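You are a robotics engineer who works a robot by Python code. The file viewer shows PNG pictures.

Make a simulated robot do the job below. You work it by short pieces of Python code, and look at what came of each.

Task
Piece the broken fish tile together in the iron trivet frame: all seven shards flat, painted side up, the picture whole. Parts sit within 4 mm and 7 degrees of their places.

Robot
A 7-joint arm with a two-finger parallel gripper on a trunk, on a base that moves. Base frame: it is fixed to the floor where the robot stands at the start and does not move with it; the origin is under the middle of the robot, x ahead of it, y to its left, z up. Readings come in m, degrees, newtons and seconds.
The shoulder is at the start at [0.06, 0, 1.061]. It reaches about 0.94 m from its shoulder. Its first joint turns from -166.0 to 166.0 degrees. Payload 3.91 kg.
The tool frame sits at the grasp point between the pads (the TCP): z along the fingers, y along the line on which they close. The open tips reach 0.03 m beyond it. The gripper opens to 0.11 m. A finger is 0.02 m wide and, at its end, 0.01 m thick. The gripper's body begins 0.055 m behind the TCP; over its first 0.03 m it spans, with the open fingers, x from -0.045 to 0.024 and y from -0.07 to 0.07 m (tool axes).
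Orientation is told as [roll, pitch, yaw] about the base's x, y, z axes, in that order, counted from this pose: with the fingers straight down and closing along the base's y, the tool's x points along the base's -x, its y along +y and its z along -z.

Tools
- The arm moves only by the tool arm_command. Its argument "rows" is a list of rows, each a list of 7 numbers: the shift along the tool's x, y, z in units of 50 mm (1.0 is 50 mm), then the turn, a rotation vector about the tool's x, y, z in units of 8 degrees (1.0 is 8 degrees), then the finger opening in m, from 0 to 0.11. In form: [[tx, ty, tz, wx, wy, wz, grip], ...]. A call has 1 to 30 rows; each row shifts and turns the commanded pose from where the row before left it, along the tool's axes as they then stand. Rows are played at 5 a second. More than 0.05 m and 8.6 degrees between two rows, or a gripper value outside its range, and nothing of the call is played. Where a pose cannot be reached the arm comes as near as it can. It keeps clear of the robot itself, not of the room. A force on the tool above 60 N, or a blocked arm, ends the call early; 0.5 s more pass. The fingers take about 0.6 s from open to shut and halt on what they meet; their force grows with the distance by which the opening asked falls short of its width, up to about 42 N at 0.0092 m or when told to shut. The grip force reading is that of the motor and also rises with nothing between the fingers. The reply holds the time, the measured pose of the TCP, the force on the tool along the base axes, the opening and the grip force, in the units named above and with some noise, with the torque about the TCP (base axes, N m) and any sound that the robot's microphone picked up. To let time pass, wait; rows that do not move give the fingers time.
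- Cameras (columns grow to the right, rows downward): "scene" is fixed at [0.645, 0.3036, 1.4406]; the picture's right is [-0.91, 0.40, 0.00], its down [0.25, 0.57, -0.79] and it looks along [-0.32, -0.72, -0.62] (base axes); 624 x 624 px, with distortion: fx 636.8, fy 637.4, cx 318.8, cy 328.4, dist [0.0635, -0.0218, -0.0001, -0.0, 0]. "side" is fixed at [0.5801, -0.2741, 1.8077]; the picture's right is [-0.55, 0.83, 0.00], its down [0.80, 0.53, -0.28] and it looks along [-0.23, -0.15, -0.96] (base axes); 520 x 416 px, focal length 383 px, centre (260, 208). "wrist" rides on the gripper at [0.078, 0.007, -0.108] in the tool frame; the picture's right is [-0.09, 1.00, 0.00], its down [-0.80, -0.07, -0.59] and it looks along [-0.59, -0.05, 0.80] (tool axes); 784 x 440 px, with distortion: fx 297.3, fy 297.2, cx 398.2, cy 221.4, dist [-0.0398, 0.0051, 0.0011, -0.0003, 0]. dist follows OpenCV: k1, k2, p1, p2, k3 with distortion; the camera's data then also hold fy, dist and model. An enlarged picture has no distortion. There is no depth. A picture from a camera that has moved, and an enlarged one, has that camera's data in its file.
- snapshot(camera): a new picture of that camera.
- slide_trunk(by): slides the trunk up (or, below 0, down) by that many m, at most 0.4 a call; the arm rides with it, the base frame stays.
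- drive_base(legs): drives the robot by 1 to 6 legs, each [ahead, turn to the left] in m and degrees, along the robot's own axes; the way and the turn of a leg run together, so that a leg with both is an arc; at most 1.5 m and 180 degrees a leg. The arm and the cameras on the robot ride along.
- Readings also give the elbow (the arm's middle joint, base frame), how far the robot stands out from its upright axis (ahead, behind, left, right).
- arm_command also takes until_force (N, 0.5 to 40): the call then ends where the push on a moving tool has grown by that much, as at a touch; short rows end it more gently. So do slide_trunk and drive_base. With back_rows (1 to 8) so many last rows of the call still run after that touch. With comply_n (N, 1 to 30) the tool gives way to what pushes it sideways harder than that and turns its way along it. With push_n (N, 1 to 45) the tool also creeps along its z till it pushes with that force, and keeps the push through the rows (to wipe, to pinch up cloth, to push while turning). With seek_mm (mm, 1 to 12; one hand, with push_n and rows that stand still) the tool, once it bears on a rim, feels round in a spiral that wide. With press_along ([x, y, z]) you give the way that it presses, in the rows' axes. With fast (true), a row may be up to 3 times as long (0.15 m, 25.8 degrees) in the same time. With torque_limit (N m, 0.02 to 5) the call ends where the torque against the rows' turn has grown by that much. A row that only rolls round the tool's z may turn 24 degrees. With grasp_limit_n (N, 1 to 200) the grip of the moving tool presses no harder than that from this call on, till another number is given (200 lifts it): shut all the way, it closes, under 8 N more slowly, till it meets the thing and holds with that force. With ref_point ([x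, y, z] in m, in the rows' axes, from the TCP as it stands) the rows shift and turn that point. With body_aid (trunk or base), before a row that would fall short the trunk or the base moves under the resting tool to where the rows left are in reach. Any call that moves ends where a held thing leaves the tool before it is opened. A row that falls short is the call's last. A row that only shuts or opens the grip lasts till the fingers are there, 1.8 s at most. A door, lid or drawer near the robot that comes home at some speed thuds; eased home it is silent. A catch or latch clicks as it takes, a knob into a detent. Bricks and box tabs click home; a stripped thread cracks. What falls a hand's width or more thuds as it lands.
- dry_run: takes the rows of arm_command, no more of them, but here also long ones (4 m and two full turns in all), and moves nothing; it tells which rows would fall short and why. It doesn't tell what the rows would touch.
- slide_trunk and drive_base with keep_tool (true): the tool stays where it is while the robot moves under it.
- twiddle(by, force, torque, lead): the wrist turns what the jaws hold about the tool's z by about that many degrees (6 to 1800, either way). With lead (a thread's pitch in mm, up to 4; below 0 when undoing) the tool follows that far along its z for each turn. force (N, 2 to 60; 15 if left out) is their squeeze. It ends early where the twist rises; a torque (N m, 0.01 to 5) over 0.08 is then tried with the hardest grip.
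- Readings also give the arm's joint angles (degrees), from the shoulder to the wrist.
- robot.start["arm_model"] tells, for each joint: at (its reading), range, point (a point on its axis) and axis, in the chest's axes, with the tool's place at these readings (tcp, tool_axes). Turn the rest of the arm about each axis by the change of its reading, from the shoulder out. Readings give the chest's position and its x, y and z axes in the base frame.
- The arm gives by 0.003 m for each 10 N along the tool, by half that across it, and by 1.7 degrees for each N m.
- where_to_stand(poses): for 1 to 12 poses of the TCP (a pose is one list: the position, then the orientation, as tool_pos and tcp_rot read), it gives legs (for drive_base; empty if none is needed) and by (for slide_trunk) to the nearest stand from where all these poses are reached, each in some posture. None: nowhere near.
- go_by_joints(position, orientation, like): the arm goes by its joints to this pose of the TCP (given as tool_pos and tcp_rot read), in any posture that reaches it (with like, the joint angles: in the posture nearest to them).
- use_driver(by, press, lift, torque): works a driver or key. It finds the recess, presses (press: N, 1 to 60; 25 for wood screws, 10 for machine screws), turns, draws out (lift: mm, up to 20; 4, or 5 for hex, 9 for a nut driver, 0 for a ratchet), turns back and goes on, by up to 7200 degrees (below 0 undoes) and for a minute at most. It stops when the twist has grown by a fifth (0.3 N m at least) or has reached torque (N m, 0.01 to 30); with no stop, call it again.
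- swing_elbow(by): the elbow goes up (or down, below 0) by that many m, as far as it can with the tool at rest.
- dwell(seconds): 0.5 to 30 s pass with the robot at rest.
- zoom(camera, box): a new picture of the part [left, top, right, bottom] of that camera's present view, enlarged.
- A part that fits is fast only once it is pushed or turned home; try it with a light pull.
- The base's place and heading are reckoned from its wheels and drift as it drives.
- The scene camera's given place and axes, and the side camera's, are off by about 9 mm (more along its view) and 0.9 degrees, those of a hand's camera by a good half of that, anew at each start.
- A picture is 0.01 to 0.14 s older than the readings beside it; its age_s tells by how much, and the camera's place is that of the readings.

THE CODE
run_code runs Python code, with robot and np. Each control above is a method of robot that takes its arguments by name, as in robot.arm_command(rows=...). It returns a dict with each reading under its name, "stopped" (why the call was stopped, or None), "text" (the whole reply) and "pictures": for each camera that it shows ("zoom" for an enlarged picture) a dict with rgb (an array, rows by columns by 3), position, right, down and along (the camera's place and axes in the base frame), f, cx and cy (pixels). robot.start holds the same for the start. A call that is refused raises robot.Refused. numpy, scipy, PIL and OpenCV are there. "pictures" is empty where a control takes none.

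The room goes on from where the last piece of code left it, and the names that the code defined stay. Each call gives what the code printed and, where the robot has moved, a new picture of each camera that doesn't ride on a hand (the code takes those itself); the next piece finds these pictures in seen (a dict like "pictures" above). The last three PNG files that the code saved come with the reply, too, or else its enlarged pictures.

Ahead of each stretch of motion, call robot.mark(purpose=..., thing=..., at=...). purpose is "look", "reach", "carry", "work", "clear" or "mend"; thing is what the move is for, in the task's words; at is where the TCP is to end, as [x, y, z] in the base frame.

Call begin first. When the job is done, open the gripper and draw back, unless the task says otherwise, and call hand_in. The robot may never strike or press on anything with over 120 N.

Request:
begin()

```text
The code runs in /workdir/runs/start0.
time_s: 0.0
tool_pos: [-0.0839, -0.3964, 1.065]
tcp_rot: [0.0, 0.0, -0.1]
wrist_force: [0.2, 0.4, -0.2]
torque: [0.0, 0.05, 0.0]
gripper_width: 0.1101
finger_force: 0.1
joint angles: [95.1, 11.0, -16.8, 112.4, 3.8, 57.2, -113.6]
elbow: [0.0409, -0.1073, 1.4251]
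trunk travel left (down, up): [-0.506, 0.104]
robot x, y, heading: [-0.0017, -0.001, 0.1]
stands out: [0.25, 0.25, 0.258, 0.466]
chest position: [0.0003, 0.0002, 1.0616]
chest axes: [[1.0, 0.0, 0.0], [0.0, 1.0, 0.0001], [0.0, -0.0001, 1.0]]
at 0 s; pictures: scene, side
```

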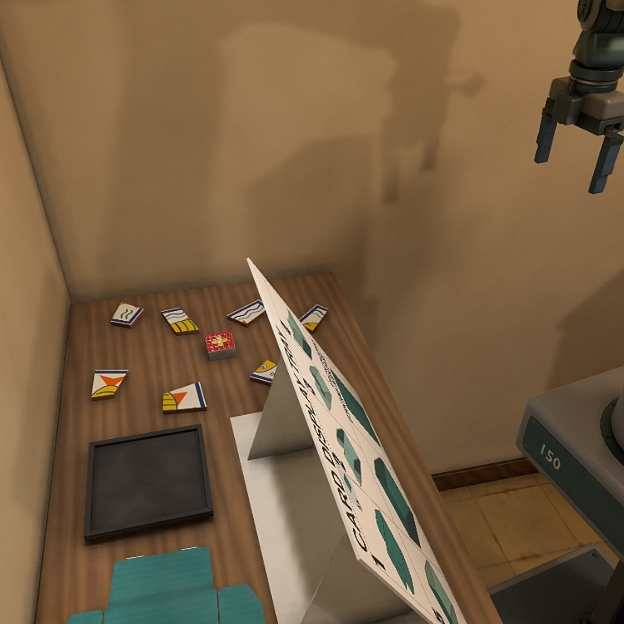

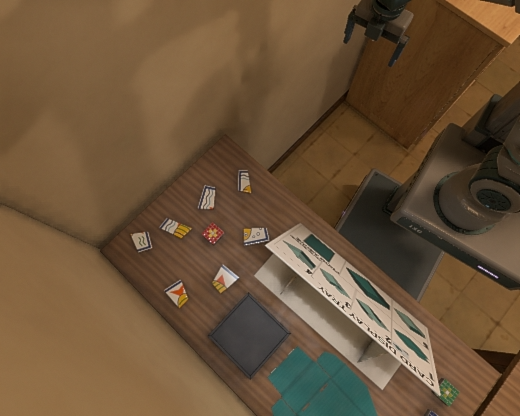

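```python
from PIL import Image
import cv2
print(robot.start.keys())
print(robot.start['arm_model'])
for k,v in robot.start['pictures'].items():
    print(k,{a:b for a,b in v.items() if a!='rgb'})
def save(p,name,s=1):
    im=Image.fromarray(p['rgb'] if isinstance(p,dict) else p)
    if s!=1: im=im.resize((int(im.width*s),int(im.height*s)),Image.LANCZOS)
    im.save(name)
z1=robot.zoom(camera='side',box=[110,150,310,350])['pictures']['zoom']
z2=robot.zoom(camera='scene',box=[70,270,350,550])['pictures']['zoom']
w=robot.snapshot(camera='wrist')['pictures']['wrist']
for z in (z1,z2,w): print({a:b for a,b in z.items() if a!='rgb'}, z['rgb'].shape)
save(z1,'z1.png');save(z2,'z2.png');save(w,'w.png')
```

```text
dict_keys(['stopped', 'text', 'time_s', 'tool_pos', 'tcp_rot', 'wrist_force', 'torque', 'gripper_width', 'finger_force', 'joint angles', 'elbow', 'trunk travel left (down, up)', 'robot x, y, heading', 'stands out', 'chest position', 'chest axes', 'pictures', 'arm_model'])
{'at': [95.08, 10.97, -16.78, 112.38, 3.75, 57.16, -113.61], 'range': [[-164.0, 164.0], [-84.0, 118.0], [-147.0, 147.0], [2.0, 147.0], [-164.0, 164.0], [-115.0, 115.0], [-172.0, 172.0]], 'point': [[0.06, 0.0, -0.1599], [0.06, 0.0001, 0.0001], [0.0581, -0.0215, 0.112], [0.0396, -0.1064, 0.3662], [-0.004, -0.2123, 0.3372], [-0.0841, -0.3956, 0.2081], [-0.0841, -0.3956, 0.1381]], 'axis': [[0.0, -0.0001, -1.0], [0.9961, -0.0885, 0.0], [-0.0168, -0.1895, 0.9817], [0.9286, -0.3671, -0.055], [-0.3365, -0.7699, -0.5422], [0.9163, -0.4005, 0.0], [0.0, 0.0, -1.0]], 'slides': [False, False, False, False, False, False, False], 'tcp': [-0.0841, -0.3956, 0.0031], 'tool_axes': [[-1.0, 0.0, 0.0], [0.0, 1.0, 0.0], [0.0, 0.0, -1.0]]}
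scene {'position': array([0.645 , 0.3036, 1.4406]), 'right': array([-0.9149,  0.4037,  0.    ]), 'down': array([ 0.2498,  0.5661, -0.7856]), 'along': array([-0.3172, -0.7187, -0.6188]), 'f': 636.8, 'cx': 318.8, 'cy': 328.4, 'fy': 637.4, 'dist': array([ 0.0635, -0.0218, -0.0001, -0.    ,  0.    ]), 'model': 'radial', 'age_s': 0.099}
wrist {'position': array([-0.161 , -0.3897,  1.1727]), 'right': array([ 0.0882,  0.9961, -0.0016]), 'down': array([ 0.8005, -0.0699,  0.5952]), 'along': array([ 0.5928, -0.0537, -0.8036]), 'f': 297.3, 'cx': 398.2, 'cy': 221.4, 'fy': 297.2, 'dist': array([-0.0398,  0.0051,  0.0011, -0.0003,  0.    ]), 'model': 'radial', 'age_s': 0.039}
side {'position': array([ 0.5801, -0.2741,  1.8077]), 'right': array([-0.5505,  0.8349,  0.    ]), 'down': array([ 0.8014,  0.5284, -0.2804]), 'along': array([-0.2341, -0.1543, -0.9599]), 'f': 383.0, 'cx': 260.0, 'cy': 208.0, 'age_s': 0.096}
{'position': array([ 0.5801, -0.2741,  1.8077]), 'right': array([-0.5505,  0.8349,  0.    ]), 'down': array([ 0.8014,  0.5284, -0.2804]), 'along': array([-0.2341, -0.1543, -0.9599]), 'f': 796.6, 'cx': 364.0, 'cy': 120.6, 'age_s': 0.096} (416, 520, 3)
{'position': array([0.645 , 0.3036, 1.4406]), 'right': array([-0.9149,  0.4037,  0.    ]), 'down': array([ 0.2498,  0.5661, -0.7856]), 'along': array([-0.3172, -0.7187, -0.6188]), 'f': 1428.8, 'cx': 553.4, 'cy': 130.7, 'age_s': 0.099} (624, 624, 3)
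{'position': array([-0.161 , -0.3897,  1.1727]), 'right': array([ 0.0882,  0.9961, -0.0016]), 'down': array([ 0.8005, -0.0699,  0.5952]), 'along': array([ 0.5928, -0.0537, -0.8036]), 'f': 297.3, 'cx': 398.2, 'cy': 221.4, 'fy': 297.2, 'dist': array([-0.0398,  0.0051,  0.0011, -0.0003,  0.    ]), 'model': 'radial', 'age_s': 0.039} (440, 784, 3)
at 0 s; pictures: z1.png, z2.png, w.png
```

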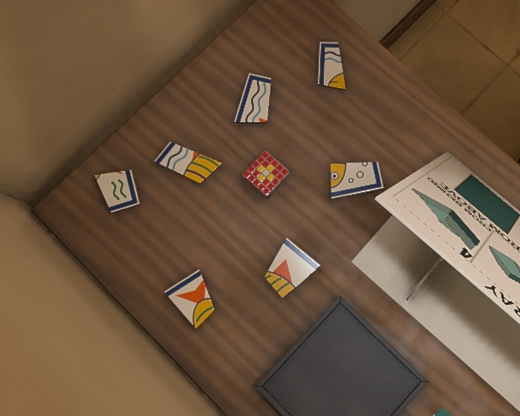

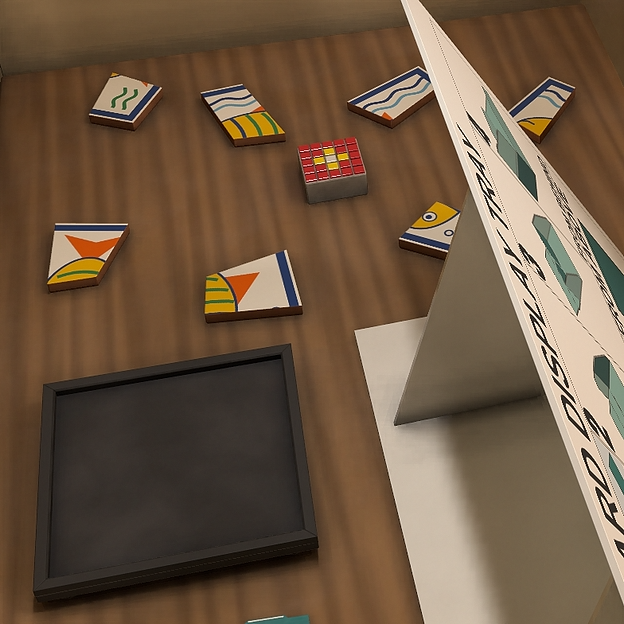

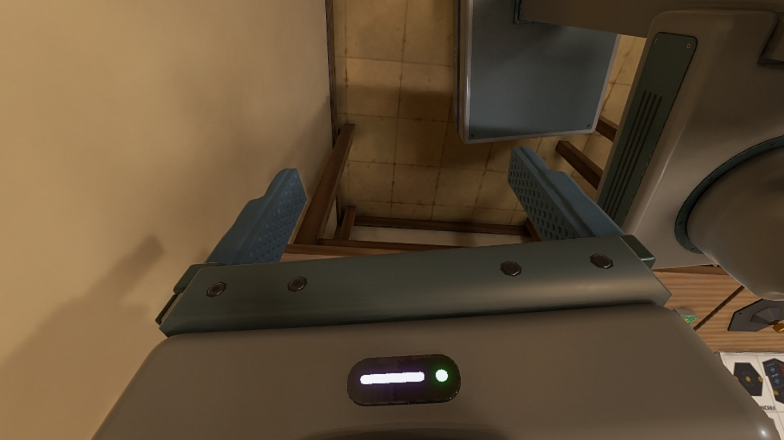

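```python
side0=robot.start['pictures']['side']; scene0=robot.start['pictures']['scene']
def ray(p,uv):
    uv=np.atleast_2d(np.array(uv,float))
    fx=p['f'];fy=p.get('fy',fx)
    if 'dist' in p:
        K=np.array([[fx,0,p['cx']],[0,fy,p['cy']],[0,0,1]])
        n=cv2.undistortPointsIter(uv.reshape(-1,1,2),K,np.array(p['dist'],float),None,None,(3,50,1e-9)).reshape(-1,2)
    else:
        n=np.c_[(uv[:,0]-p['cx'])/fx,(uv[:,1]-p['cy'])/fy]
    d=n[:,:1]*p['right']+n[:,1:]*p['down']+p['along']
    return d/np.linalg.norm(d,axis=1,keepdims=True)
def onz(p,uv,z):
    d=ray(p,uv); t=(z-p['position'][2])/d[:,2]
    return p['position']+d*t[:,None]
def proj(p,X):
    X=np.atleast_2d(X)-p['position']
    x=X@p['right']/(X@p['along']); y=X@p['down']/(X@p['along'])
    if 'dist' in p:
        k1,k2,p1,p2,k3=p['dist']; r2=x*x+y*y
        g=1+k1*r2+k2*r2*r2+k3*r2**3
        x,y=x*g+2*p1*x*y+p2*(r2+2*x*x), y*g+p1*(r2+2*y*y)+2*p2*x*y
    return np.c_[x*p['f']+p['cx'],y*p.get('fy',p['f'])+p['cy']]
def tri(obs):
    A=np.zeros((3,3));b=np.zeros(3);L=[]
    for p,uv in obs:
        d=ray(p,uv)[0];M=np.eye(3)-np.outer(d,d);A+=M;b+=M@p['position'];L.append((M,p['position']))
    X=np.linalg.solve(A,b)
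    return X,[np.linalg.norm(M@(X-c)) for M,c in L]
for a,b in [((341,296),(291,345)),((256,385),(43,384)),((427,381),(317,536)),((286,237),(286,250)),((320,265),(301,306)),((165,291),(128,224)),((199,269),(55,223)),((266,172),(331,158))]:
    print(tri([(z1,a),(z2,b)]))
for a,b in [((256,385),(43,384)),((165,291),(55,223)),((199,269),(128,224))]:
    print(tri([(z1,a),(z2,b)]))
```

```text
(array([ 0.54082524, -0.3372868 ,  0.77345205]), [np.float64(0.003009230555821276), np.float64(0.0030092305558213493)])
(array([ 0.68838544, -0.36452275,  0.77587525]), [np.float64(0.003878873328659085), np.float64(0.0038788733286588516)])
(array([ 0.56721531, -0.19135338,  0.77364101]), [np.float64(0.0025400243261739165), np.float64(0.002540024326173999)])
(array([ 0.51707279, -0.44105281,  0.75810701]), [np.float64(0.003160080751940291), np.float64(0.0031600807519403824)])
(array([ 0.52267245, -0.38308572,  0.75876723]), [np.float64(0.003225487087393077), np.float64(0.00322548708739279)])
(array([ 0.63658634, -0.53062154,  0.74784867]), [np.float64(0.021402740035920388), np.float64(0.021402740035920235)])
(array([ 0.63628273, -0.5064805 ,  0.78070465]), [np.float64(0.026523327091663617), np.float64(0.02652332709166356)])
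(array([ 0.46187132, -0.51093271,  0.77061681]), [np.float64(0.003383354940846299), np.float64(0.003383354940846345)])
(array([ 0.68838544, -0.36452275,  0.77587525]), [np.float64(0.003878873328659085), np.float64(0.0038788733286588516)])
(array([ 0.66011332, -0.53060458,  0.76149801]), [np.float64(0.003228574612051506), np.float64(0.003228574612051649)])
(array([ 0.61320349, -0.51132281,  0.75933932]), [np.float64(0.0028451515440146113), np.float64(0.0028451515440148464)])
at 0 s; pictures: none, as the robot has not moved
```

```python
def ortho(p,c,half,z,res=0.00025):
    # picture from above: columns grow with -y , rows grow with -x  (x up, y left)
    hx,hy=(half,half) if np.isscalar(half) else half
    nx=int(round(2*hx/res)); ny=int(round(2*hy/res))
    r,cc=np.mgrid[0:nx,0:ny]
    X=np.c_[(c[0]+hx-(r.ravel()+.5)*res),(c[1]+hy-(cc.ravel()+.5)*res),np.full(r.size,z)]
    uv=proj(p,X).astype(np.float32)
    return cv2.remap(p['rgb'],uv[:,0].reshape(nx,ny),uv[:,1].reshape(nx,ny),cv2.INTER_CUBIC)
sidepx={'A':(141,241),'B':(176,228),'C':(207,197),'D':(245,181),'E':(256,236),'F':(225,278),'G':(177,293)}
C0={k:onz(side0,v,0.76)[0] for k,v in sidepx.items()}
ZS={};ZC={}
for k,c in C0.items():
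    u=proj(side0,c)[0]; ZS[k]=robot.zoom(camera='side',box=[u[0]-30,u[1]-24,u[0]+30,u[1]+24])['pictures']['zoom']
    u=proj(scene0,c)[0]; ZC[k]=robot.zoom(camera='scene',box=[u[0]-40,u[1]-40,u[0]+40,u[1]+40])['pictures']['zoom']
    print(k,c,ZS[k]['f'],ZC[k]['f'])
def sheet(ims,n):
    ims=list(ims)
    while len(ims)%n: ims.append(np.zeros_like(ims[0]))
    return np.vstack([np.hstack(ims[i:i+n]) for i in range(0,len(ims),n)])
def lab(im,t):
    im=im.copy(); cv2.putText(im,t,(5,25),0,0.8,(255,255,255),2); return im
save(sheet([lab(ortho(ZS[k],C0[k],0.05,0.76),k) for k in C0],4),'a.png')
save(sheet([lab(ortho(ZC[k],C0[k],0.05,0.76),k) for k in C0],4),'b.png')
save(ortho(z1,(0.52,-0.42),(0.25,0.3),0.76,0.0005),'c.png')
```

```text
A [ 0.5864808  -0.66609021  0.76      ] 3319.0 4995.6
B [ 0.5032163  -0.60717624  0.76      ] 3319.0 4980.0
C [ 0.38094126 -0.58781168  0.76      ] 3319.0 4974.8
D [ 0.28028228 -0.52400639  0.76      ] 3319.0 4969.6
E [ 0.39868376 -0.40702872  0.76      ] 3319.0 4974.8
F [ 0.54142757 -0.41296669  0.76      ] 3319.0 4985.2
G [ 0.64473278 -0.49751509  0.76      ] 3319.0 4995.6
at 0 s; pictures: a.png, b.png, c.png
```

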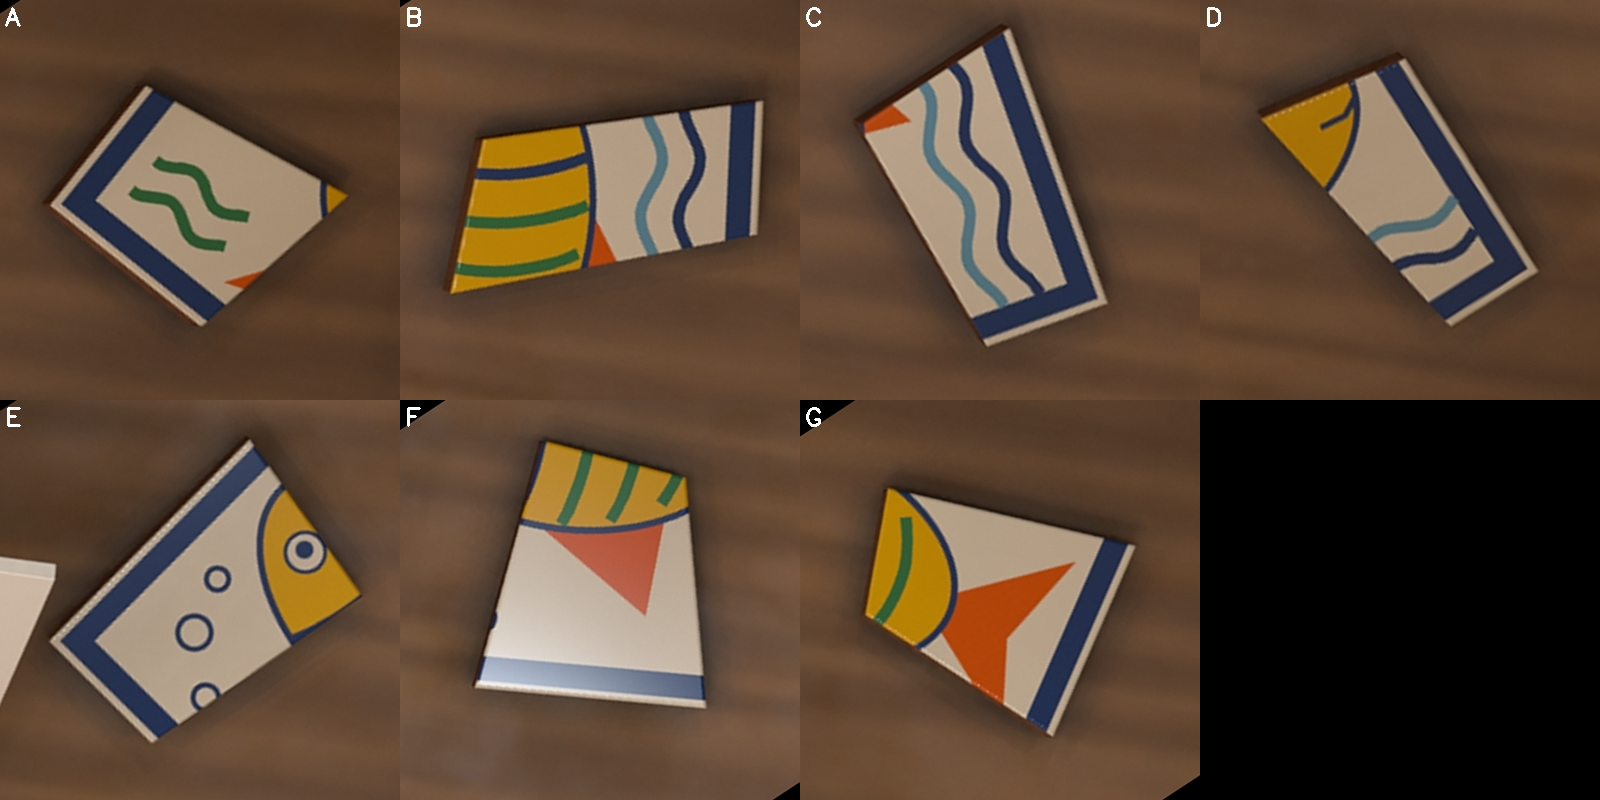

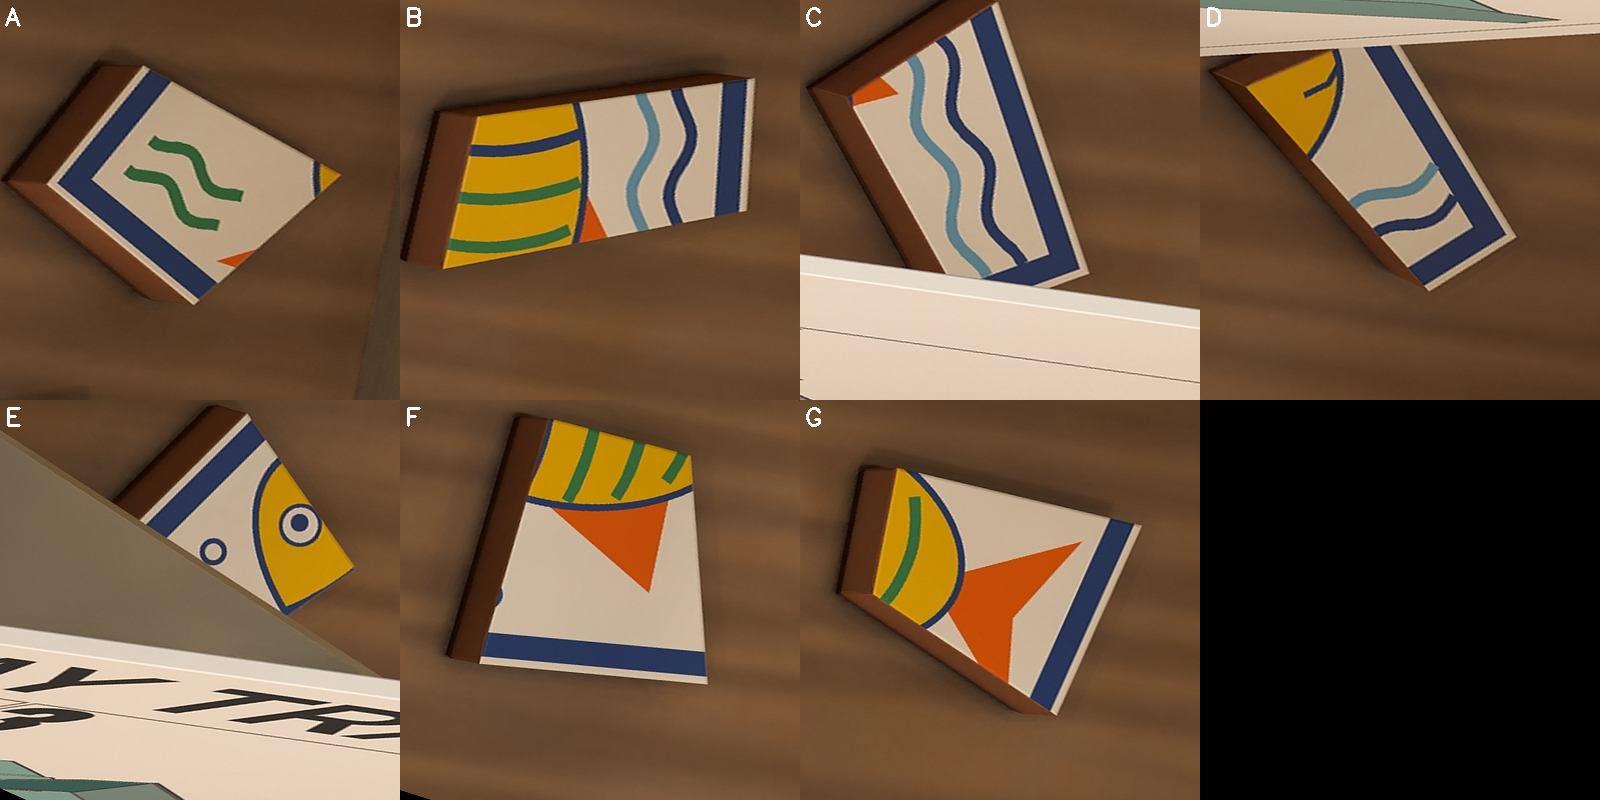

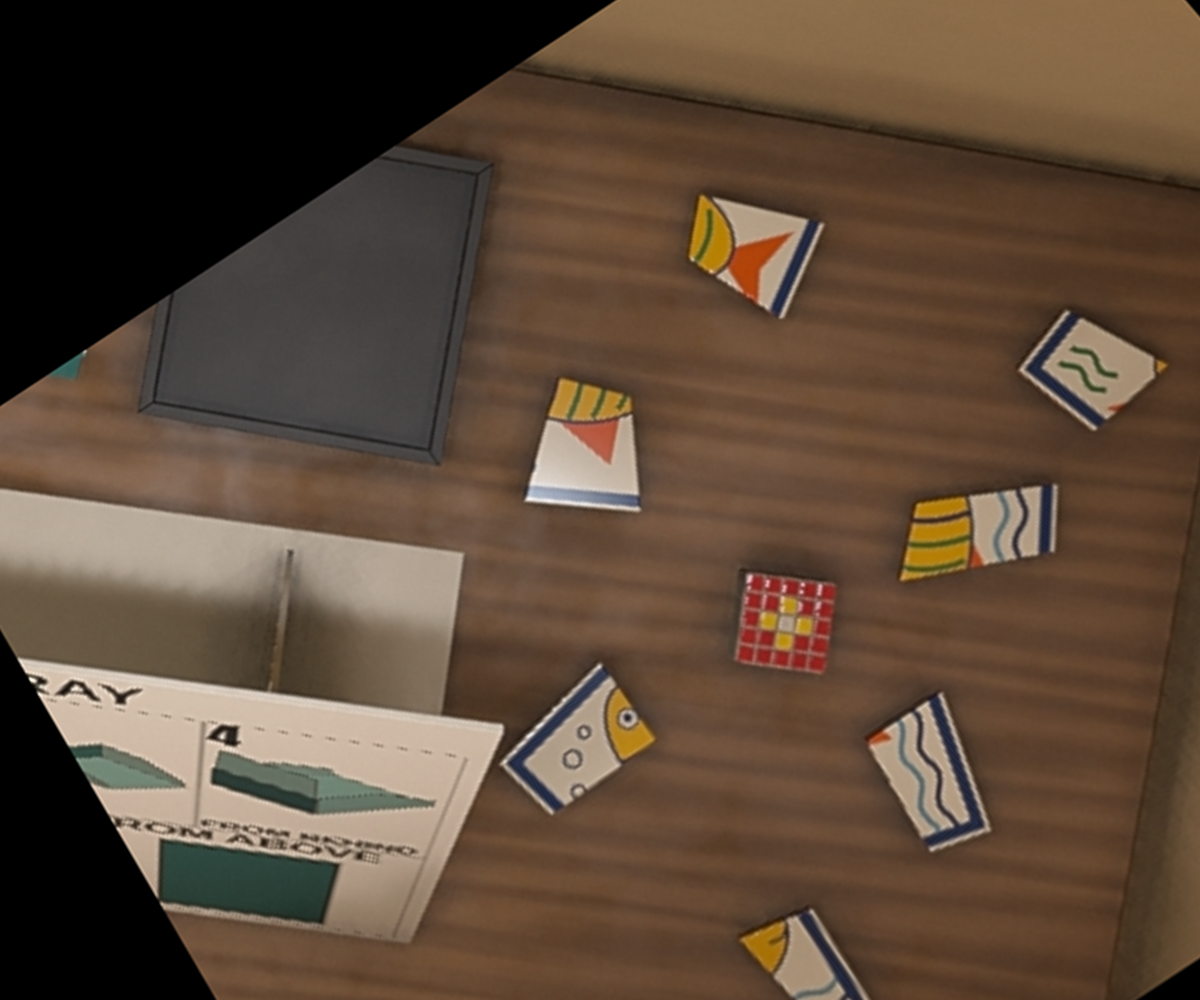

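```python
FC=np.array([0.628,-0.278,0.76])
u=proj(side0,FC)[0]; ZS['T']=robot.zoom(camera='side',box=[u[0]-60,u[1]-48,u[0]+60,u[1]+48])['pictures']['zoom']
u=proj(scene0,FC)[0]; ZC['T']=robot.zoom(camera='scene',box=[u[0]-75,u[1]-75,u[0]+75,u[1]+75])['pictures']['zoom']
def bright(im,g=0.6): return (255*(im/255.)**g).astype(np.uint8)
save(bright(ZS['T']['rgb']),'a.png',2);save(bright(ZC['T']['rgb']),'b.png',2)
save(side0,'c.png',2.5)
```

```text
at 0 s; pictures: a.png, b.png, c.png
```

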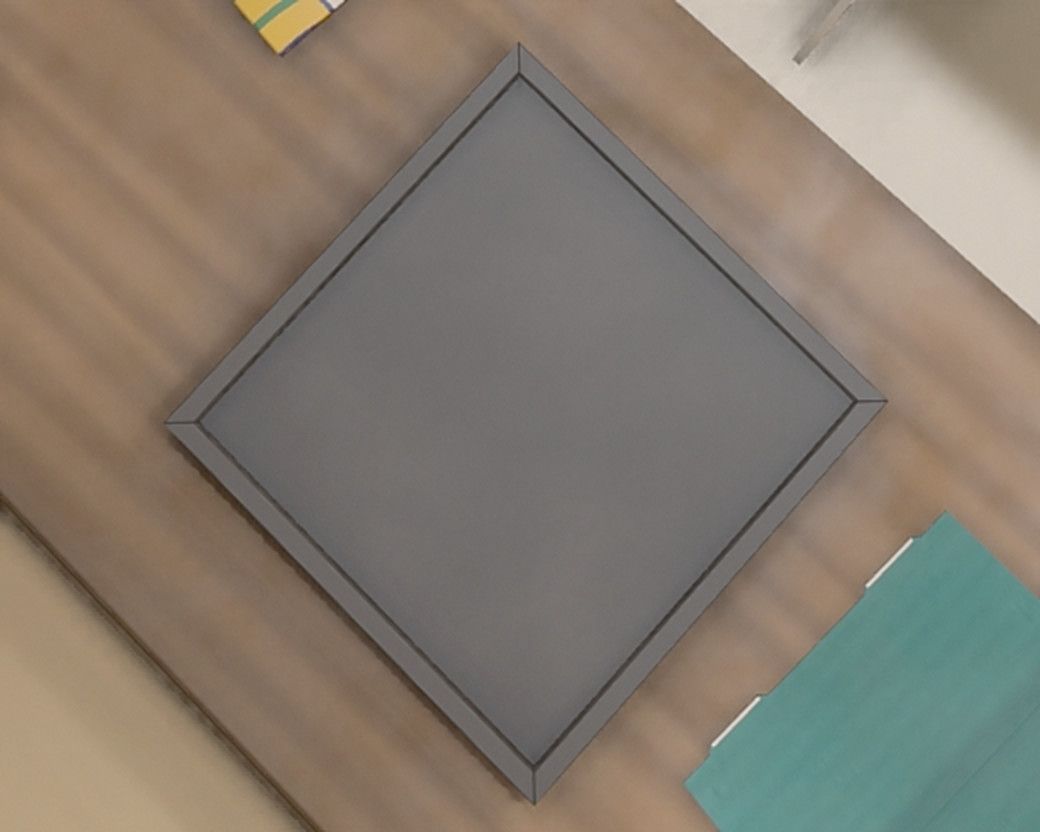

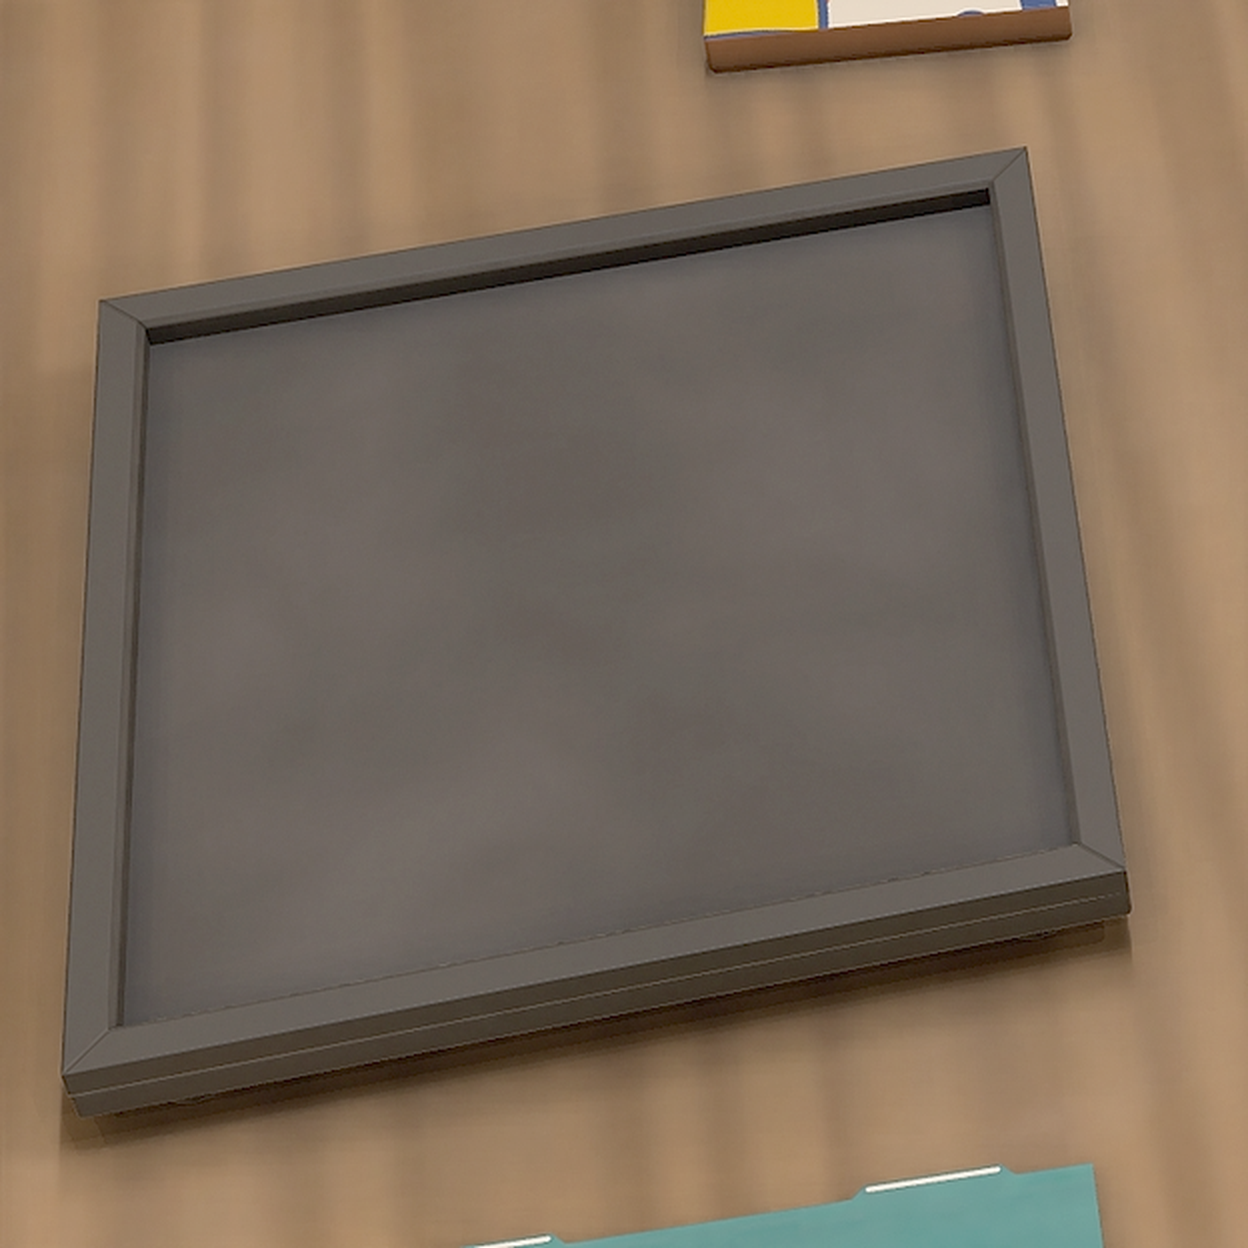

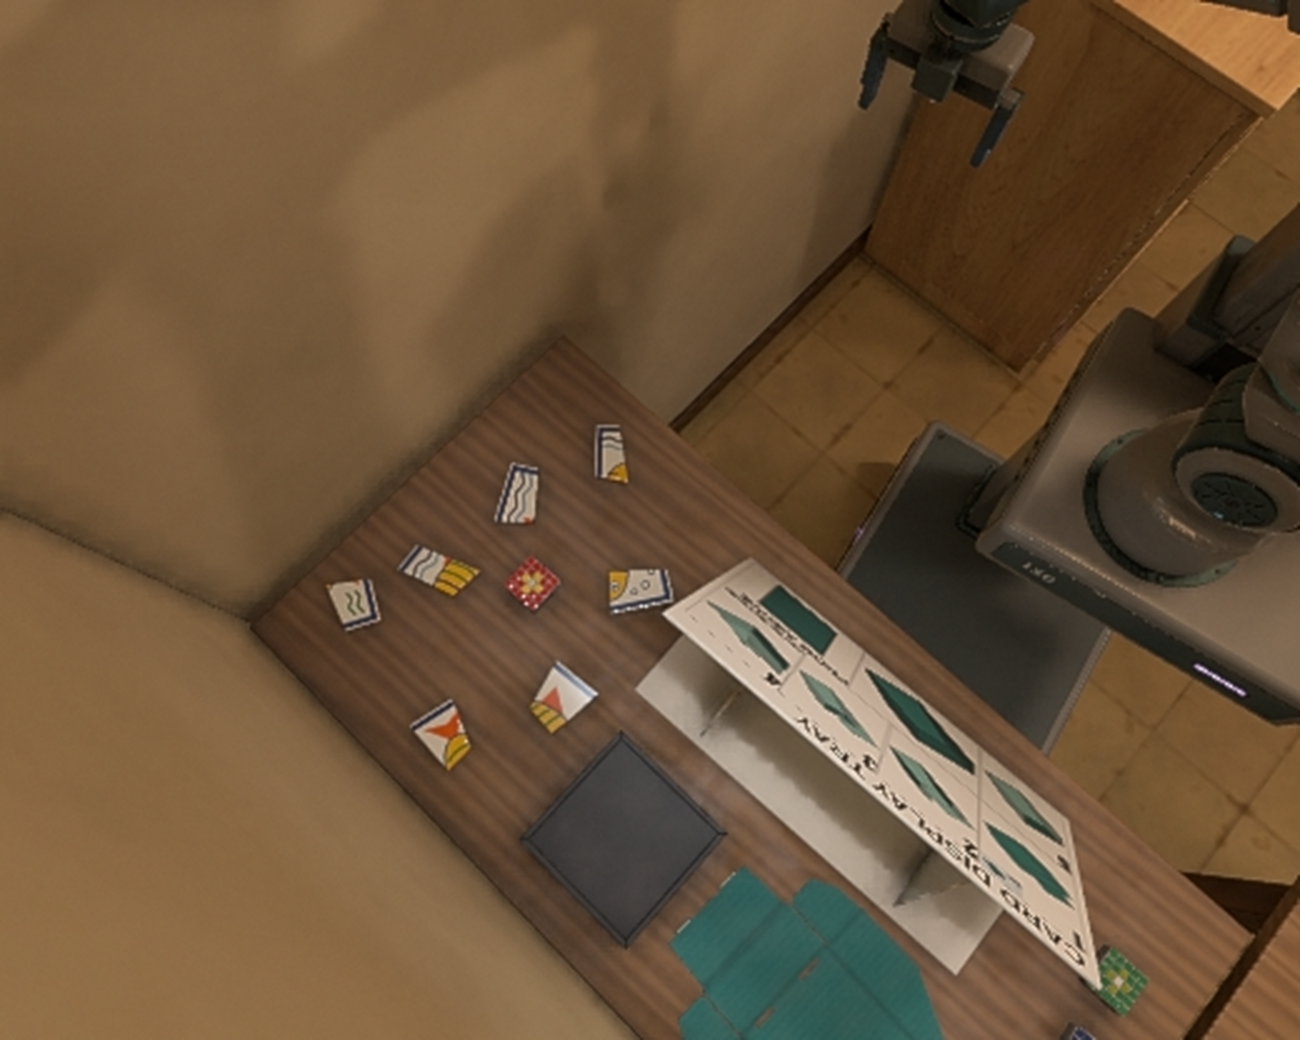

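```python
from scipy.ndimage import map_coordinates, gaussian_filter
from scipy.optimize import least_squares
def o2w(c,half,pts,res=0.00025):
    pts=np.array(pts,float); return np.c_[c[0]+half-(pts[:,1]+.5)*res, c[1]+half-(pts[:,0]+.5)*res]
initS={'A':[(152,87),(348,194),(203,325),(53,204)],'B':[(81,140),(363,100),(357,234),(50,293)],'C':[(62,124),(208,28),(307,302),(188,346)],
'D':[(60,118),(205,58),(338,271),(251,325)],'E':[(249,38),(362,196),(153,342),(50,240)],'F':[(146,41),(286,77),(306,308),(75,286)],'G':[(89,88),(335,146),(252,336),(66,214)]}
initC={'A':[(144,66),(341,175),(195,304),(48,183)],'B':[(79,117),(355,78),(347,210),(43,269)],'F':[(152,20),(291,56),(308,284),(80,263)],'G':[(98,68),(342,125),(257,315),(74,194)]}
def P3(xy,z): xy=np.atleast_2d(xy); return np.c_[xy[:,:2],np.full(len(xy),z)]
def edge_pts(p,a,b,cen,z,w=0.0012,n=40,t0=0.08,t1=0.92,step=0.00005):
    # half-way colour crossing across edge a-b on plane z
    img=p['rgb'].astype(float)
    d=(b-a)/np.linalg.norm(b-a); nrm=np.array([d[1],-d[0]])
    if nrm@((a+b)/2-cen)<0: nrm=-nrm
    s=np.arange(-w,w+1e-9,step); out=[]
    for t in np.linspace(t0,t1,n):
        q=a+(b-a)*t
        uv=proj(p,P3(q+s[:,None]*nrm,z))
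        if uv.min()<1 or uv[:,0].max()>img.shape[1]-2 or uv[:,1].max()>img.shape[0]-2: continue
        pr=np.stack([map_coordinates(img[...,c],[uv[:,1],uv[:,0]],order=1) for c in range(3)],1)
        m=max(2,len(s)//8)
        ci=pr[:m].mean(0); co=pr[-m:].mean(0); dv=ci-co
        if np.linalg.norm(dv)<35: continue
        f=(pr-co)@dv/(dv@dv)
        idx=np.where((f[:-1]>=0.5)&(f[1:]<0.5))[0]
        if len(idx)==0: continue
        i=idx[-1]; ss=s[i]+step*(f[i]-.5)/(f[i]-f[i+1])
        out.append(q+ss*nrm)
    return np.array(out),nrm
def fitline(pts):
    wts=np.ones(len(pts))
    for it in range(12):
        m=(pts*wts[:,None]).sum(0)/wts.sum()
        U,S,Vt=np.linalg.svd((pts-m)*np.sqrt(wts)[:,None],full_matrices=False)
        n=Vt[1]; r=(pts-m)@n; wts=1/(1+(r/0.00012)**2)
    return n,n@m,np.median(abs(r))
def refine(p,poly,z,it=2,**kw):
    poly=np.array(poly,float)
    for _ in range(it):
        cen=poly.mean(0);L=[]
        for i in range(len(poly)):
            pts,nr=edge_pts(p,poly[i],poly[(i+1)%len(poly)],cen,z,**kw)
            L.append(fitline(pts))
        poly=np.array([np.linalg.solve(np.array([L[i-1][0],L[i][0]]),[L[i-1][1],L[i][1]]) for i in range(len(poly))])
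    return poly,[round(l[2]*1000,3) for l in L]
def draw(im,c,half,poly,res=0.00025,col=(0,255,0)):
    im=im.copy(); hx,hy=(half,half) if np.isscalar(half) else half
    pts=np.c_[(c[1]+hy-poly[:,1])/res-.5,(c[0]+hx-poly[:,0])/res-.5]
    cv2.polylines(im,[np.round(pts*16).astype(np.int32)],True,col,1,cv2.LINE_AA,4); return im
PS={};PC={}
for k in initS:
    PS[k],e=refine(ZS[k],o2w(C0[k],.05,initS[k]),0.76); print(k,np.round(1000*np.linalg.norm(PS[k]-np.roll(PS[k],-1,0),axis=1),1),e)
for k in initC:
    PC[k],e=refine(ZC[k],o2w(C0[k],.05,initC[k]),0.76,w=0.0009); print(k,np.round(1000*np.linalg.norm(PC[k]-np.roll(PC[k],-1,0),axis=1),1),e)
save(sheet([draw(ortho(ZS[k],C0[k],0.05,0.76),C0[k],.05,PS[k]) for k in PS]+[draw(ortho(ZC[k],C0[k],0.05,0.76),C0[k],.05,PC[k]) for k in PC],4),'a.png')
def angs(P):
    a=np.roll(P,1,0)-P;b=np.roll(P,-1,0)-P
    return np.degrees(np.arccos((a*b).sum(1)/np.linalg.norm(a,axis=1)/np.linalg.norm(b,axis=1)))
for k in PS: print(k,angs(PS[k]).round(1), angs(PC[k]).round(1) if k in PC else '')
```

```text
A [54.9 49.3 49.  38.9] [np.float64(0.013), np.float64(0.025), np.float64(0.017), np.float64(0.323)]
B [70.7 33.4 78.1 39.4] [np.float64(0.022), np.float64(0.011), np.float64(0.04), np.float64(0.02)]
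C [44.9 73.1 32.  63.7] [np.float64(0.014), np.float64(0.02), np.float64(0.023), np.float64(0.026)]
D [39.  62.6 25.9 70.2] [np.float64(0.018), np.float64(0.022), np.float64(0.011), np.float64(0.02)]
E [48.2 64.1 36.2 71. ] [np.float64(0.04), np.float64(0.038), np.float64(0.017), np.float64(0.024)]
F [36.7 57.7 57.8 63.6] [np.float64(0.026), np.float64(0.021), np.float64(0.014), np.float64(0.057)]
G [63.5 51.9 55.8 32.2] [np.float64(0.016), np.float64(0.015), np.float64(0.026), np.float64(0.012)]
A [56.5 49.2 47.5 38.3] [np.float64(0.01), np.float64(0.032), np.float64(0.011), np.float64(0.02)]
B [70.  33.2 77.4 39.2] [np.float64(0.007), np.float64(0.024), np.float64(0.014), np.float64(0.022)]
F [36.4 57.3 57.3 63.8] [np.float64(0.014), np.float64(0.019), np.float64(0.007), np.float64(0.021)]
G [62.8 52.  55.1 32.1] [np.float64(0.015), np.float64(0.015), np.float64(0.024), np.float64(0.015)]
A [104.8  70.3  99.4  85.5] [100.2  70.3  99.2  90.2]
B [109.8  79.5 103.6  67.1] [110.8  78.5 104.5  66.2]
C [ 93.   76.5  90.1 100.4] 
D [ 70.2  99.5  90.1 100.2] 
E [ 80.7  89.2 100.2  89.9] 
F [ 90.8 109.6  79.6  79.9] [ 91.3 109.   80.6  79.1]
G [ 87.1  79.6  80.6 112.7] [ 87.7  79.1  80.7 112.5]
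at 0 s; pictures: a.png
```

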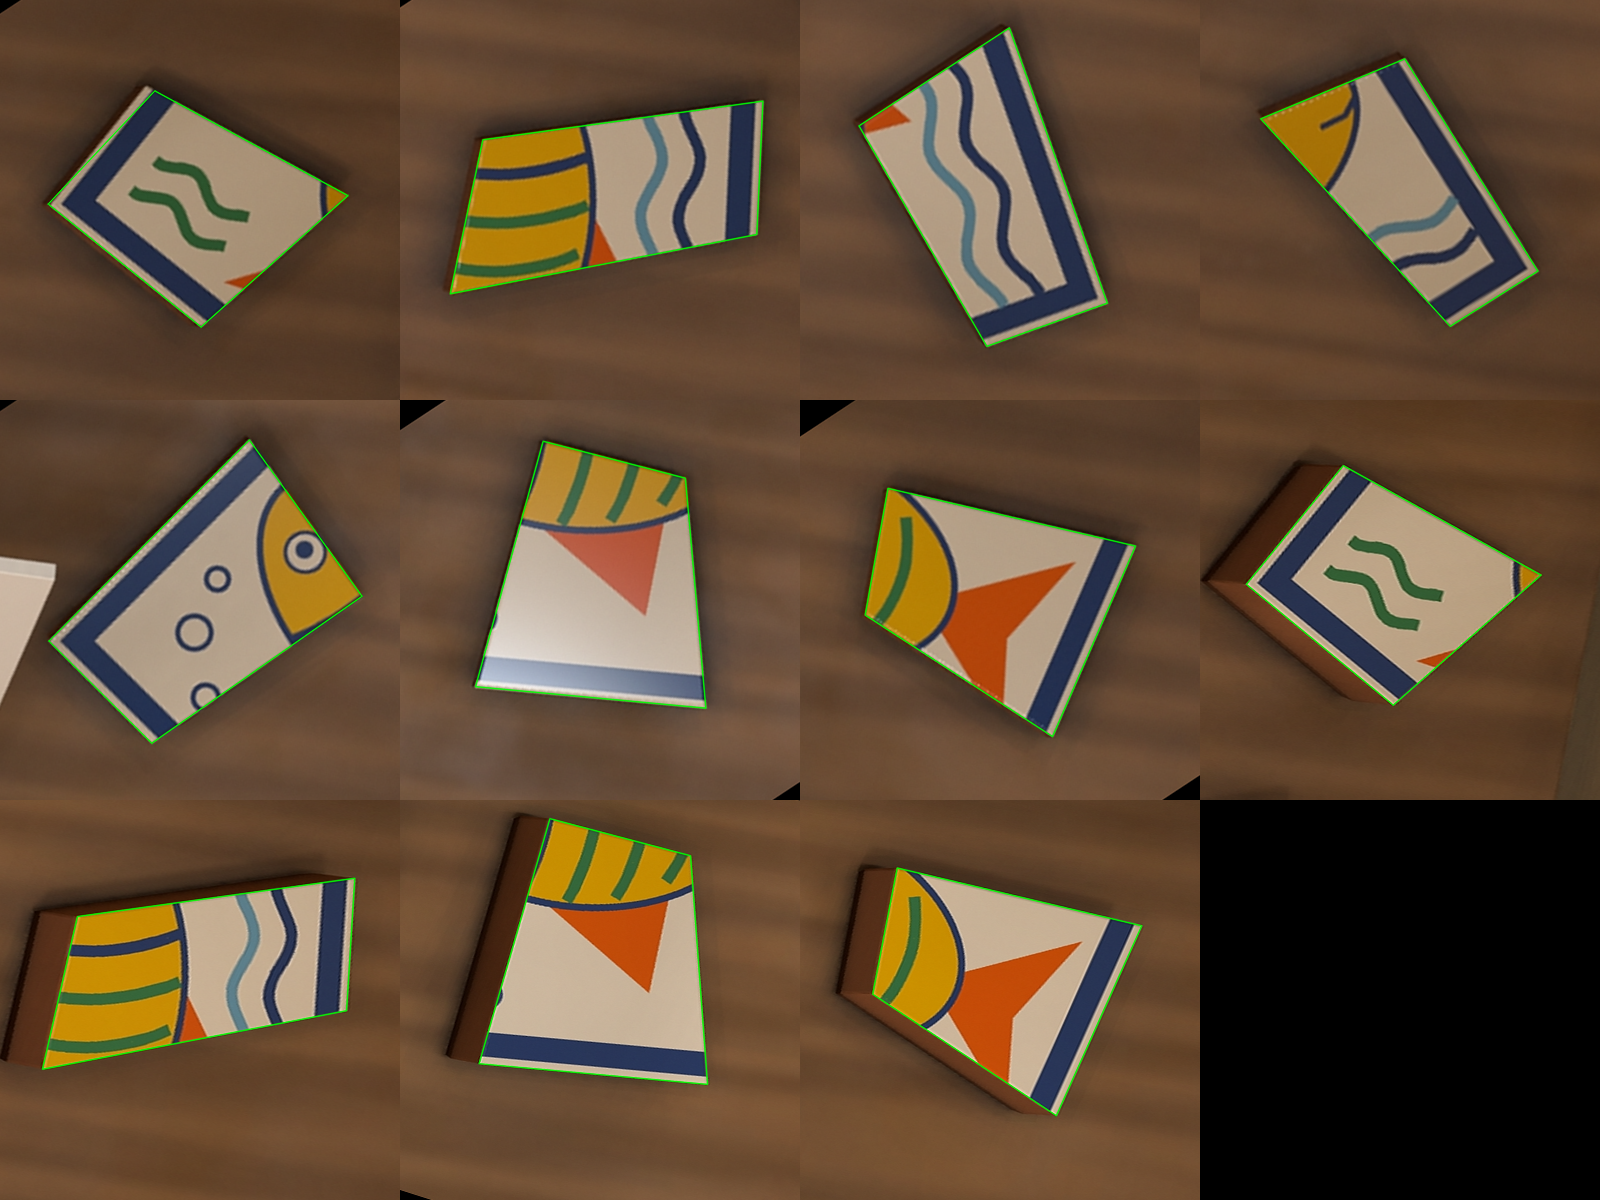

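```python
PS['A'],e=refine(ZS['A'],o2w(C0['A'],.05,[(150,87),(348,194),(203,325),(51,204)]),0.76,w=0.0007);print(angs(PS['A']),np.round(1000*np.linalg.norm(PS['A']-np.roll(PS['A'],-1,0),axis=1),1),e)
im=bright(ZC['T']['rgb'])
def crop(im,c,r=30,s=6):
    x,y=int(c[0]),int(c[1]); pad=cv2.copyMakeBorder(im,r,r,r,r,cv2.BORDER_CONSTANT)
    return cv2.resize(pad[y:y+2*r,x:x+2*r],None,fx=s,fy=s,interpolation=cv2.INTER_CUBIC)
# closer enlargements of the frame corners
fc0=np.array([[0.5408,-0.3373,0.772],[0.6884,-0.3645,0.772],[0.7155,-0.217,0.772],[0.5672,-0.1914,0.772]])
FZS=[];FZC=[]
for c in fc0:
    u=proj(side0,c)[0]; FZS.append(robot.zoom(camera='side',box=[u[0]-15,u[1]-12,u[0]+15,u[1]+12])['pictures']['zoom'])
    u=proj(scene0,c)[0]; FZC.append(robot.zoom(camera='scene',box=[u[0]-20,u[1]-20,u[0]+20,u[1]+20])['pictures']['zoom'])
save(sheet([bright(z['rgb'],.5) for z in FZS],2),'a.png');save(sheet([bright(z['rgb'],.5) for z in FZC],2),'b.png')
print([z['f'] for z in FZS+FZC])
```

```text
[100.43740236  70.22487663  99.36138242  89.9763386 ] [57.5 49.3 48.5 38.3] [np.float64(0.015), np.float64(0.028), np.float64(0.015), np.float64(0.017)]
[6127.4, 6127.4, 6127.4, 6127.4, 9777.0, 9777.0, 9777.0, 9777.0]
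at 0 s; pictures: a.png, b.png
```

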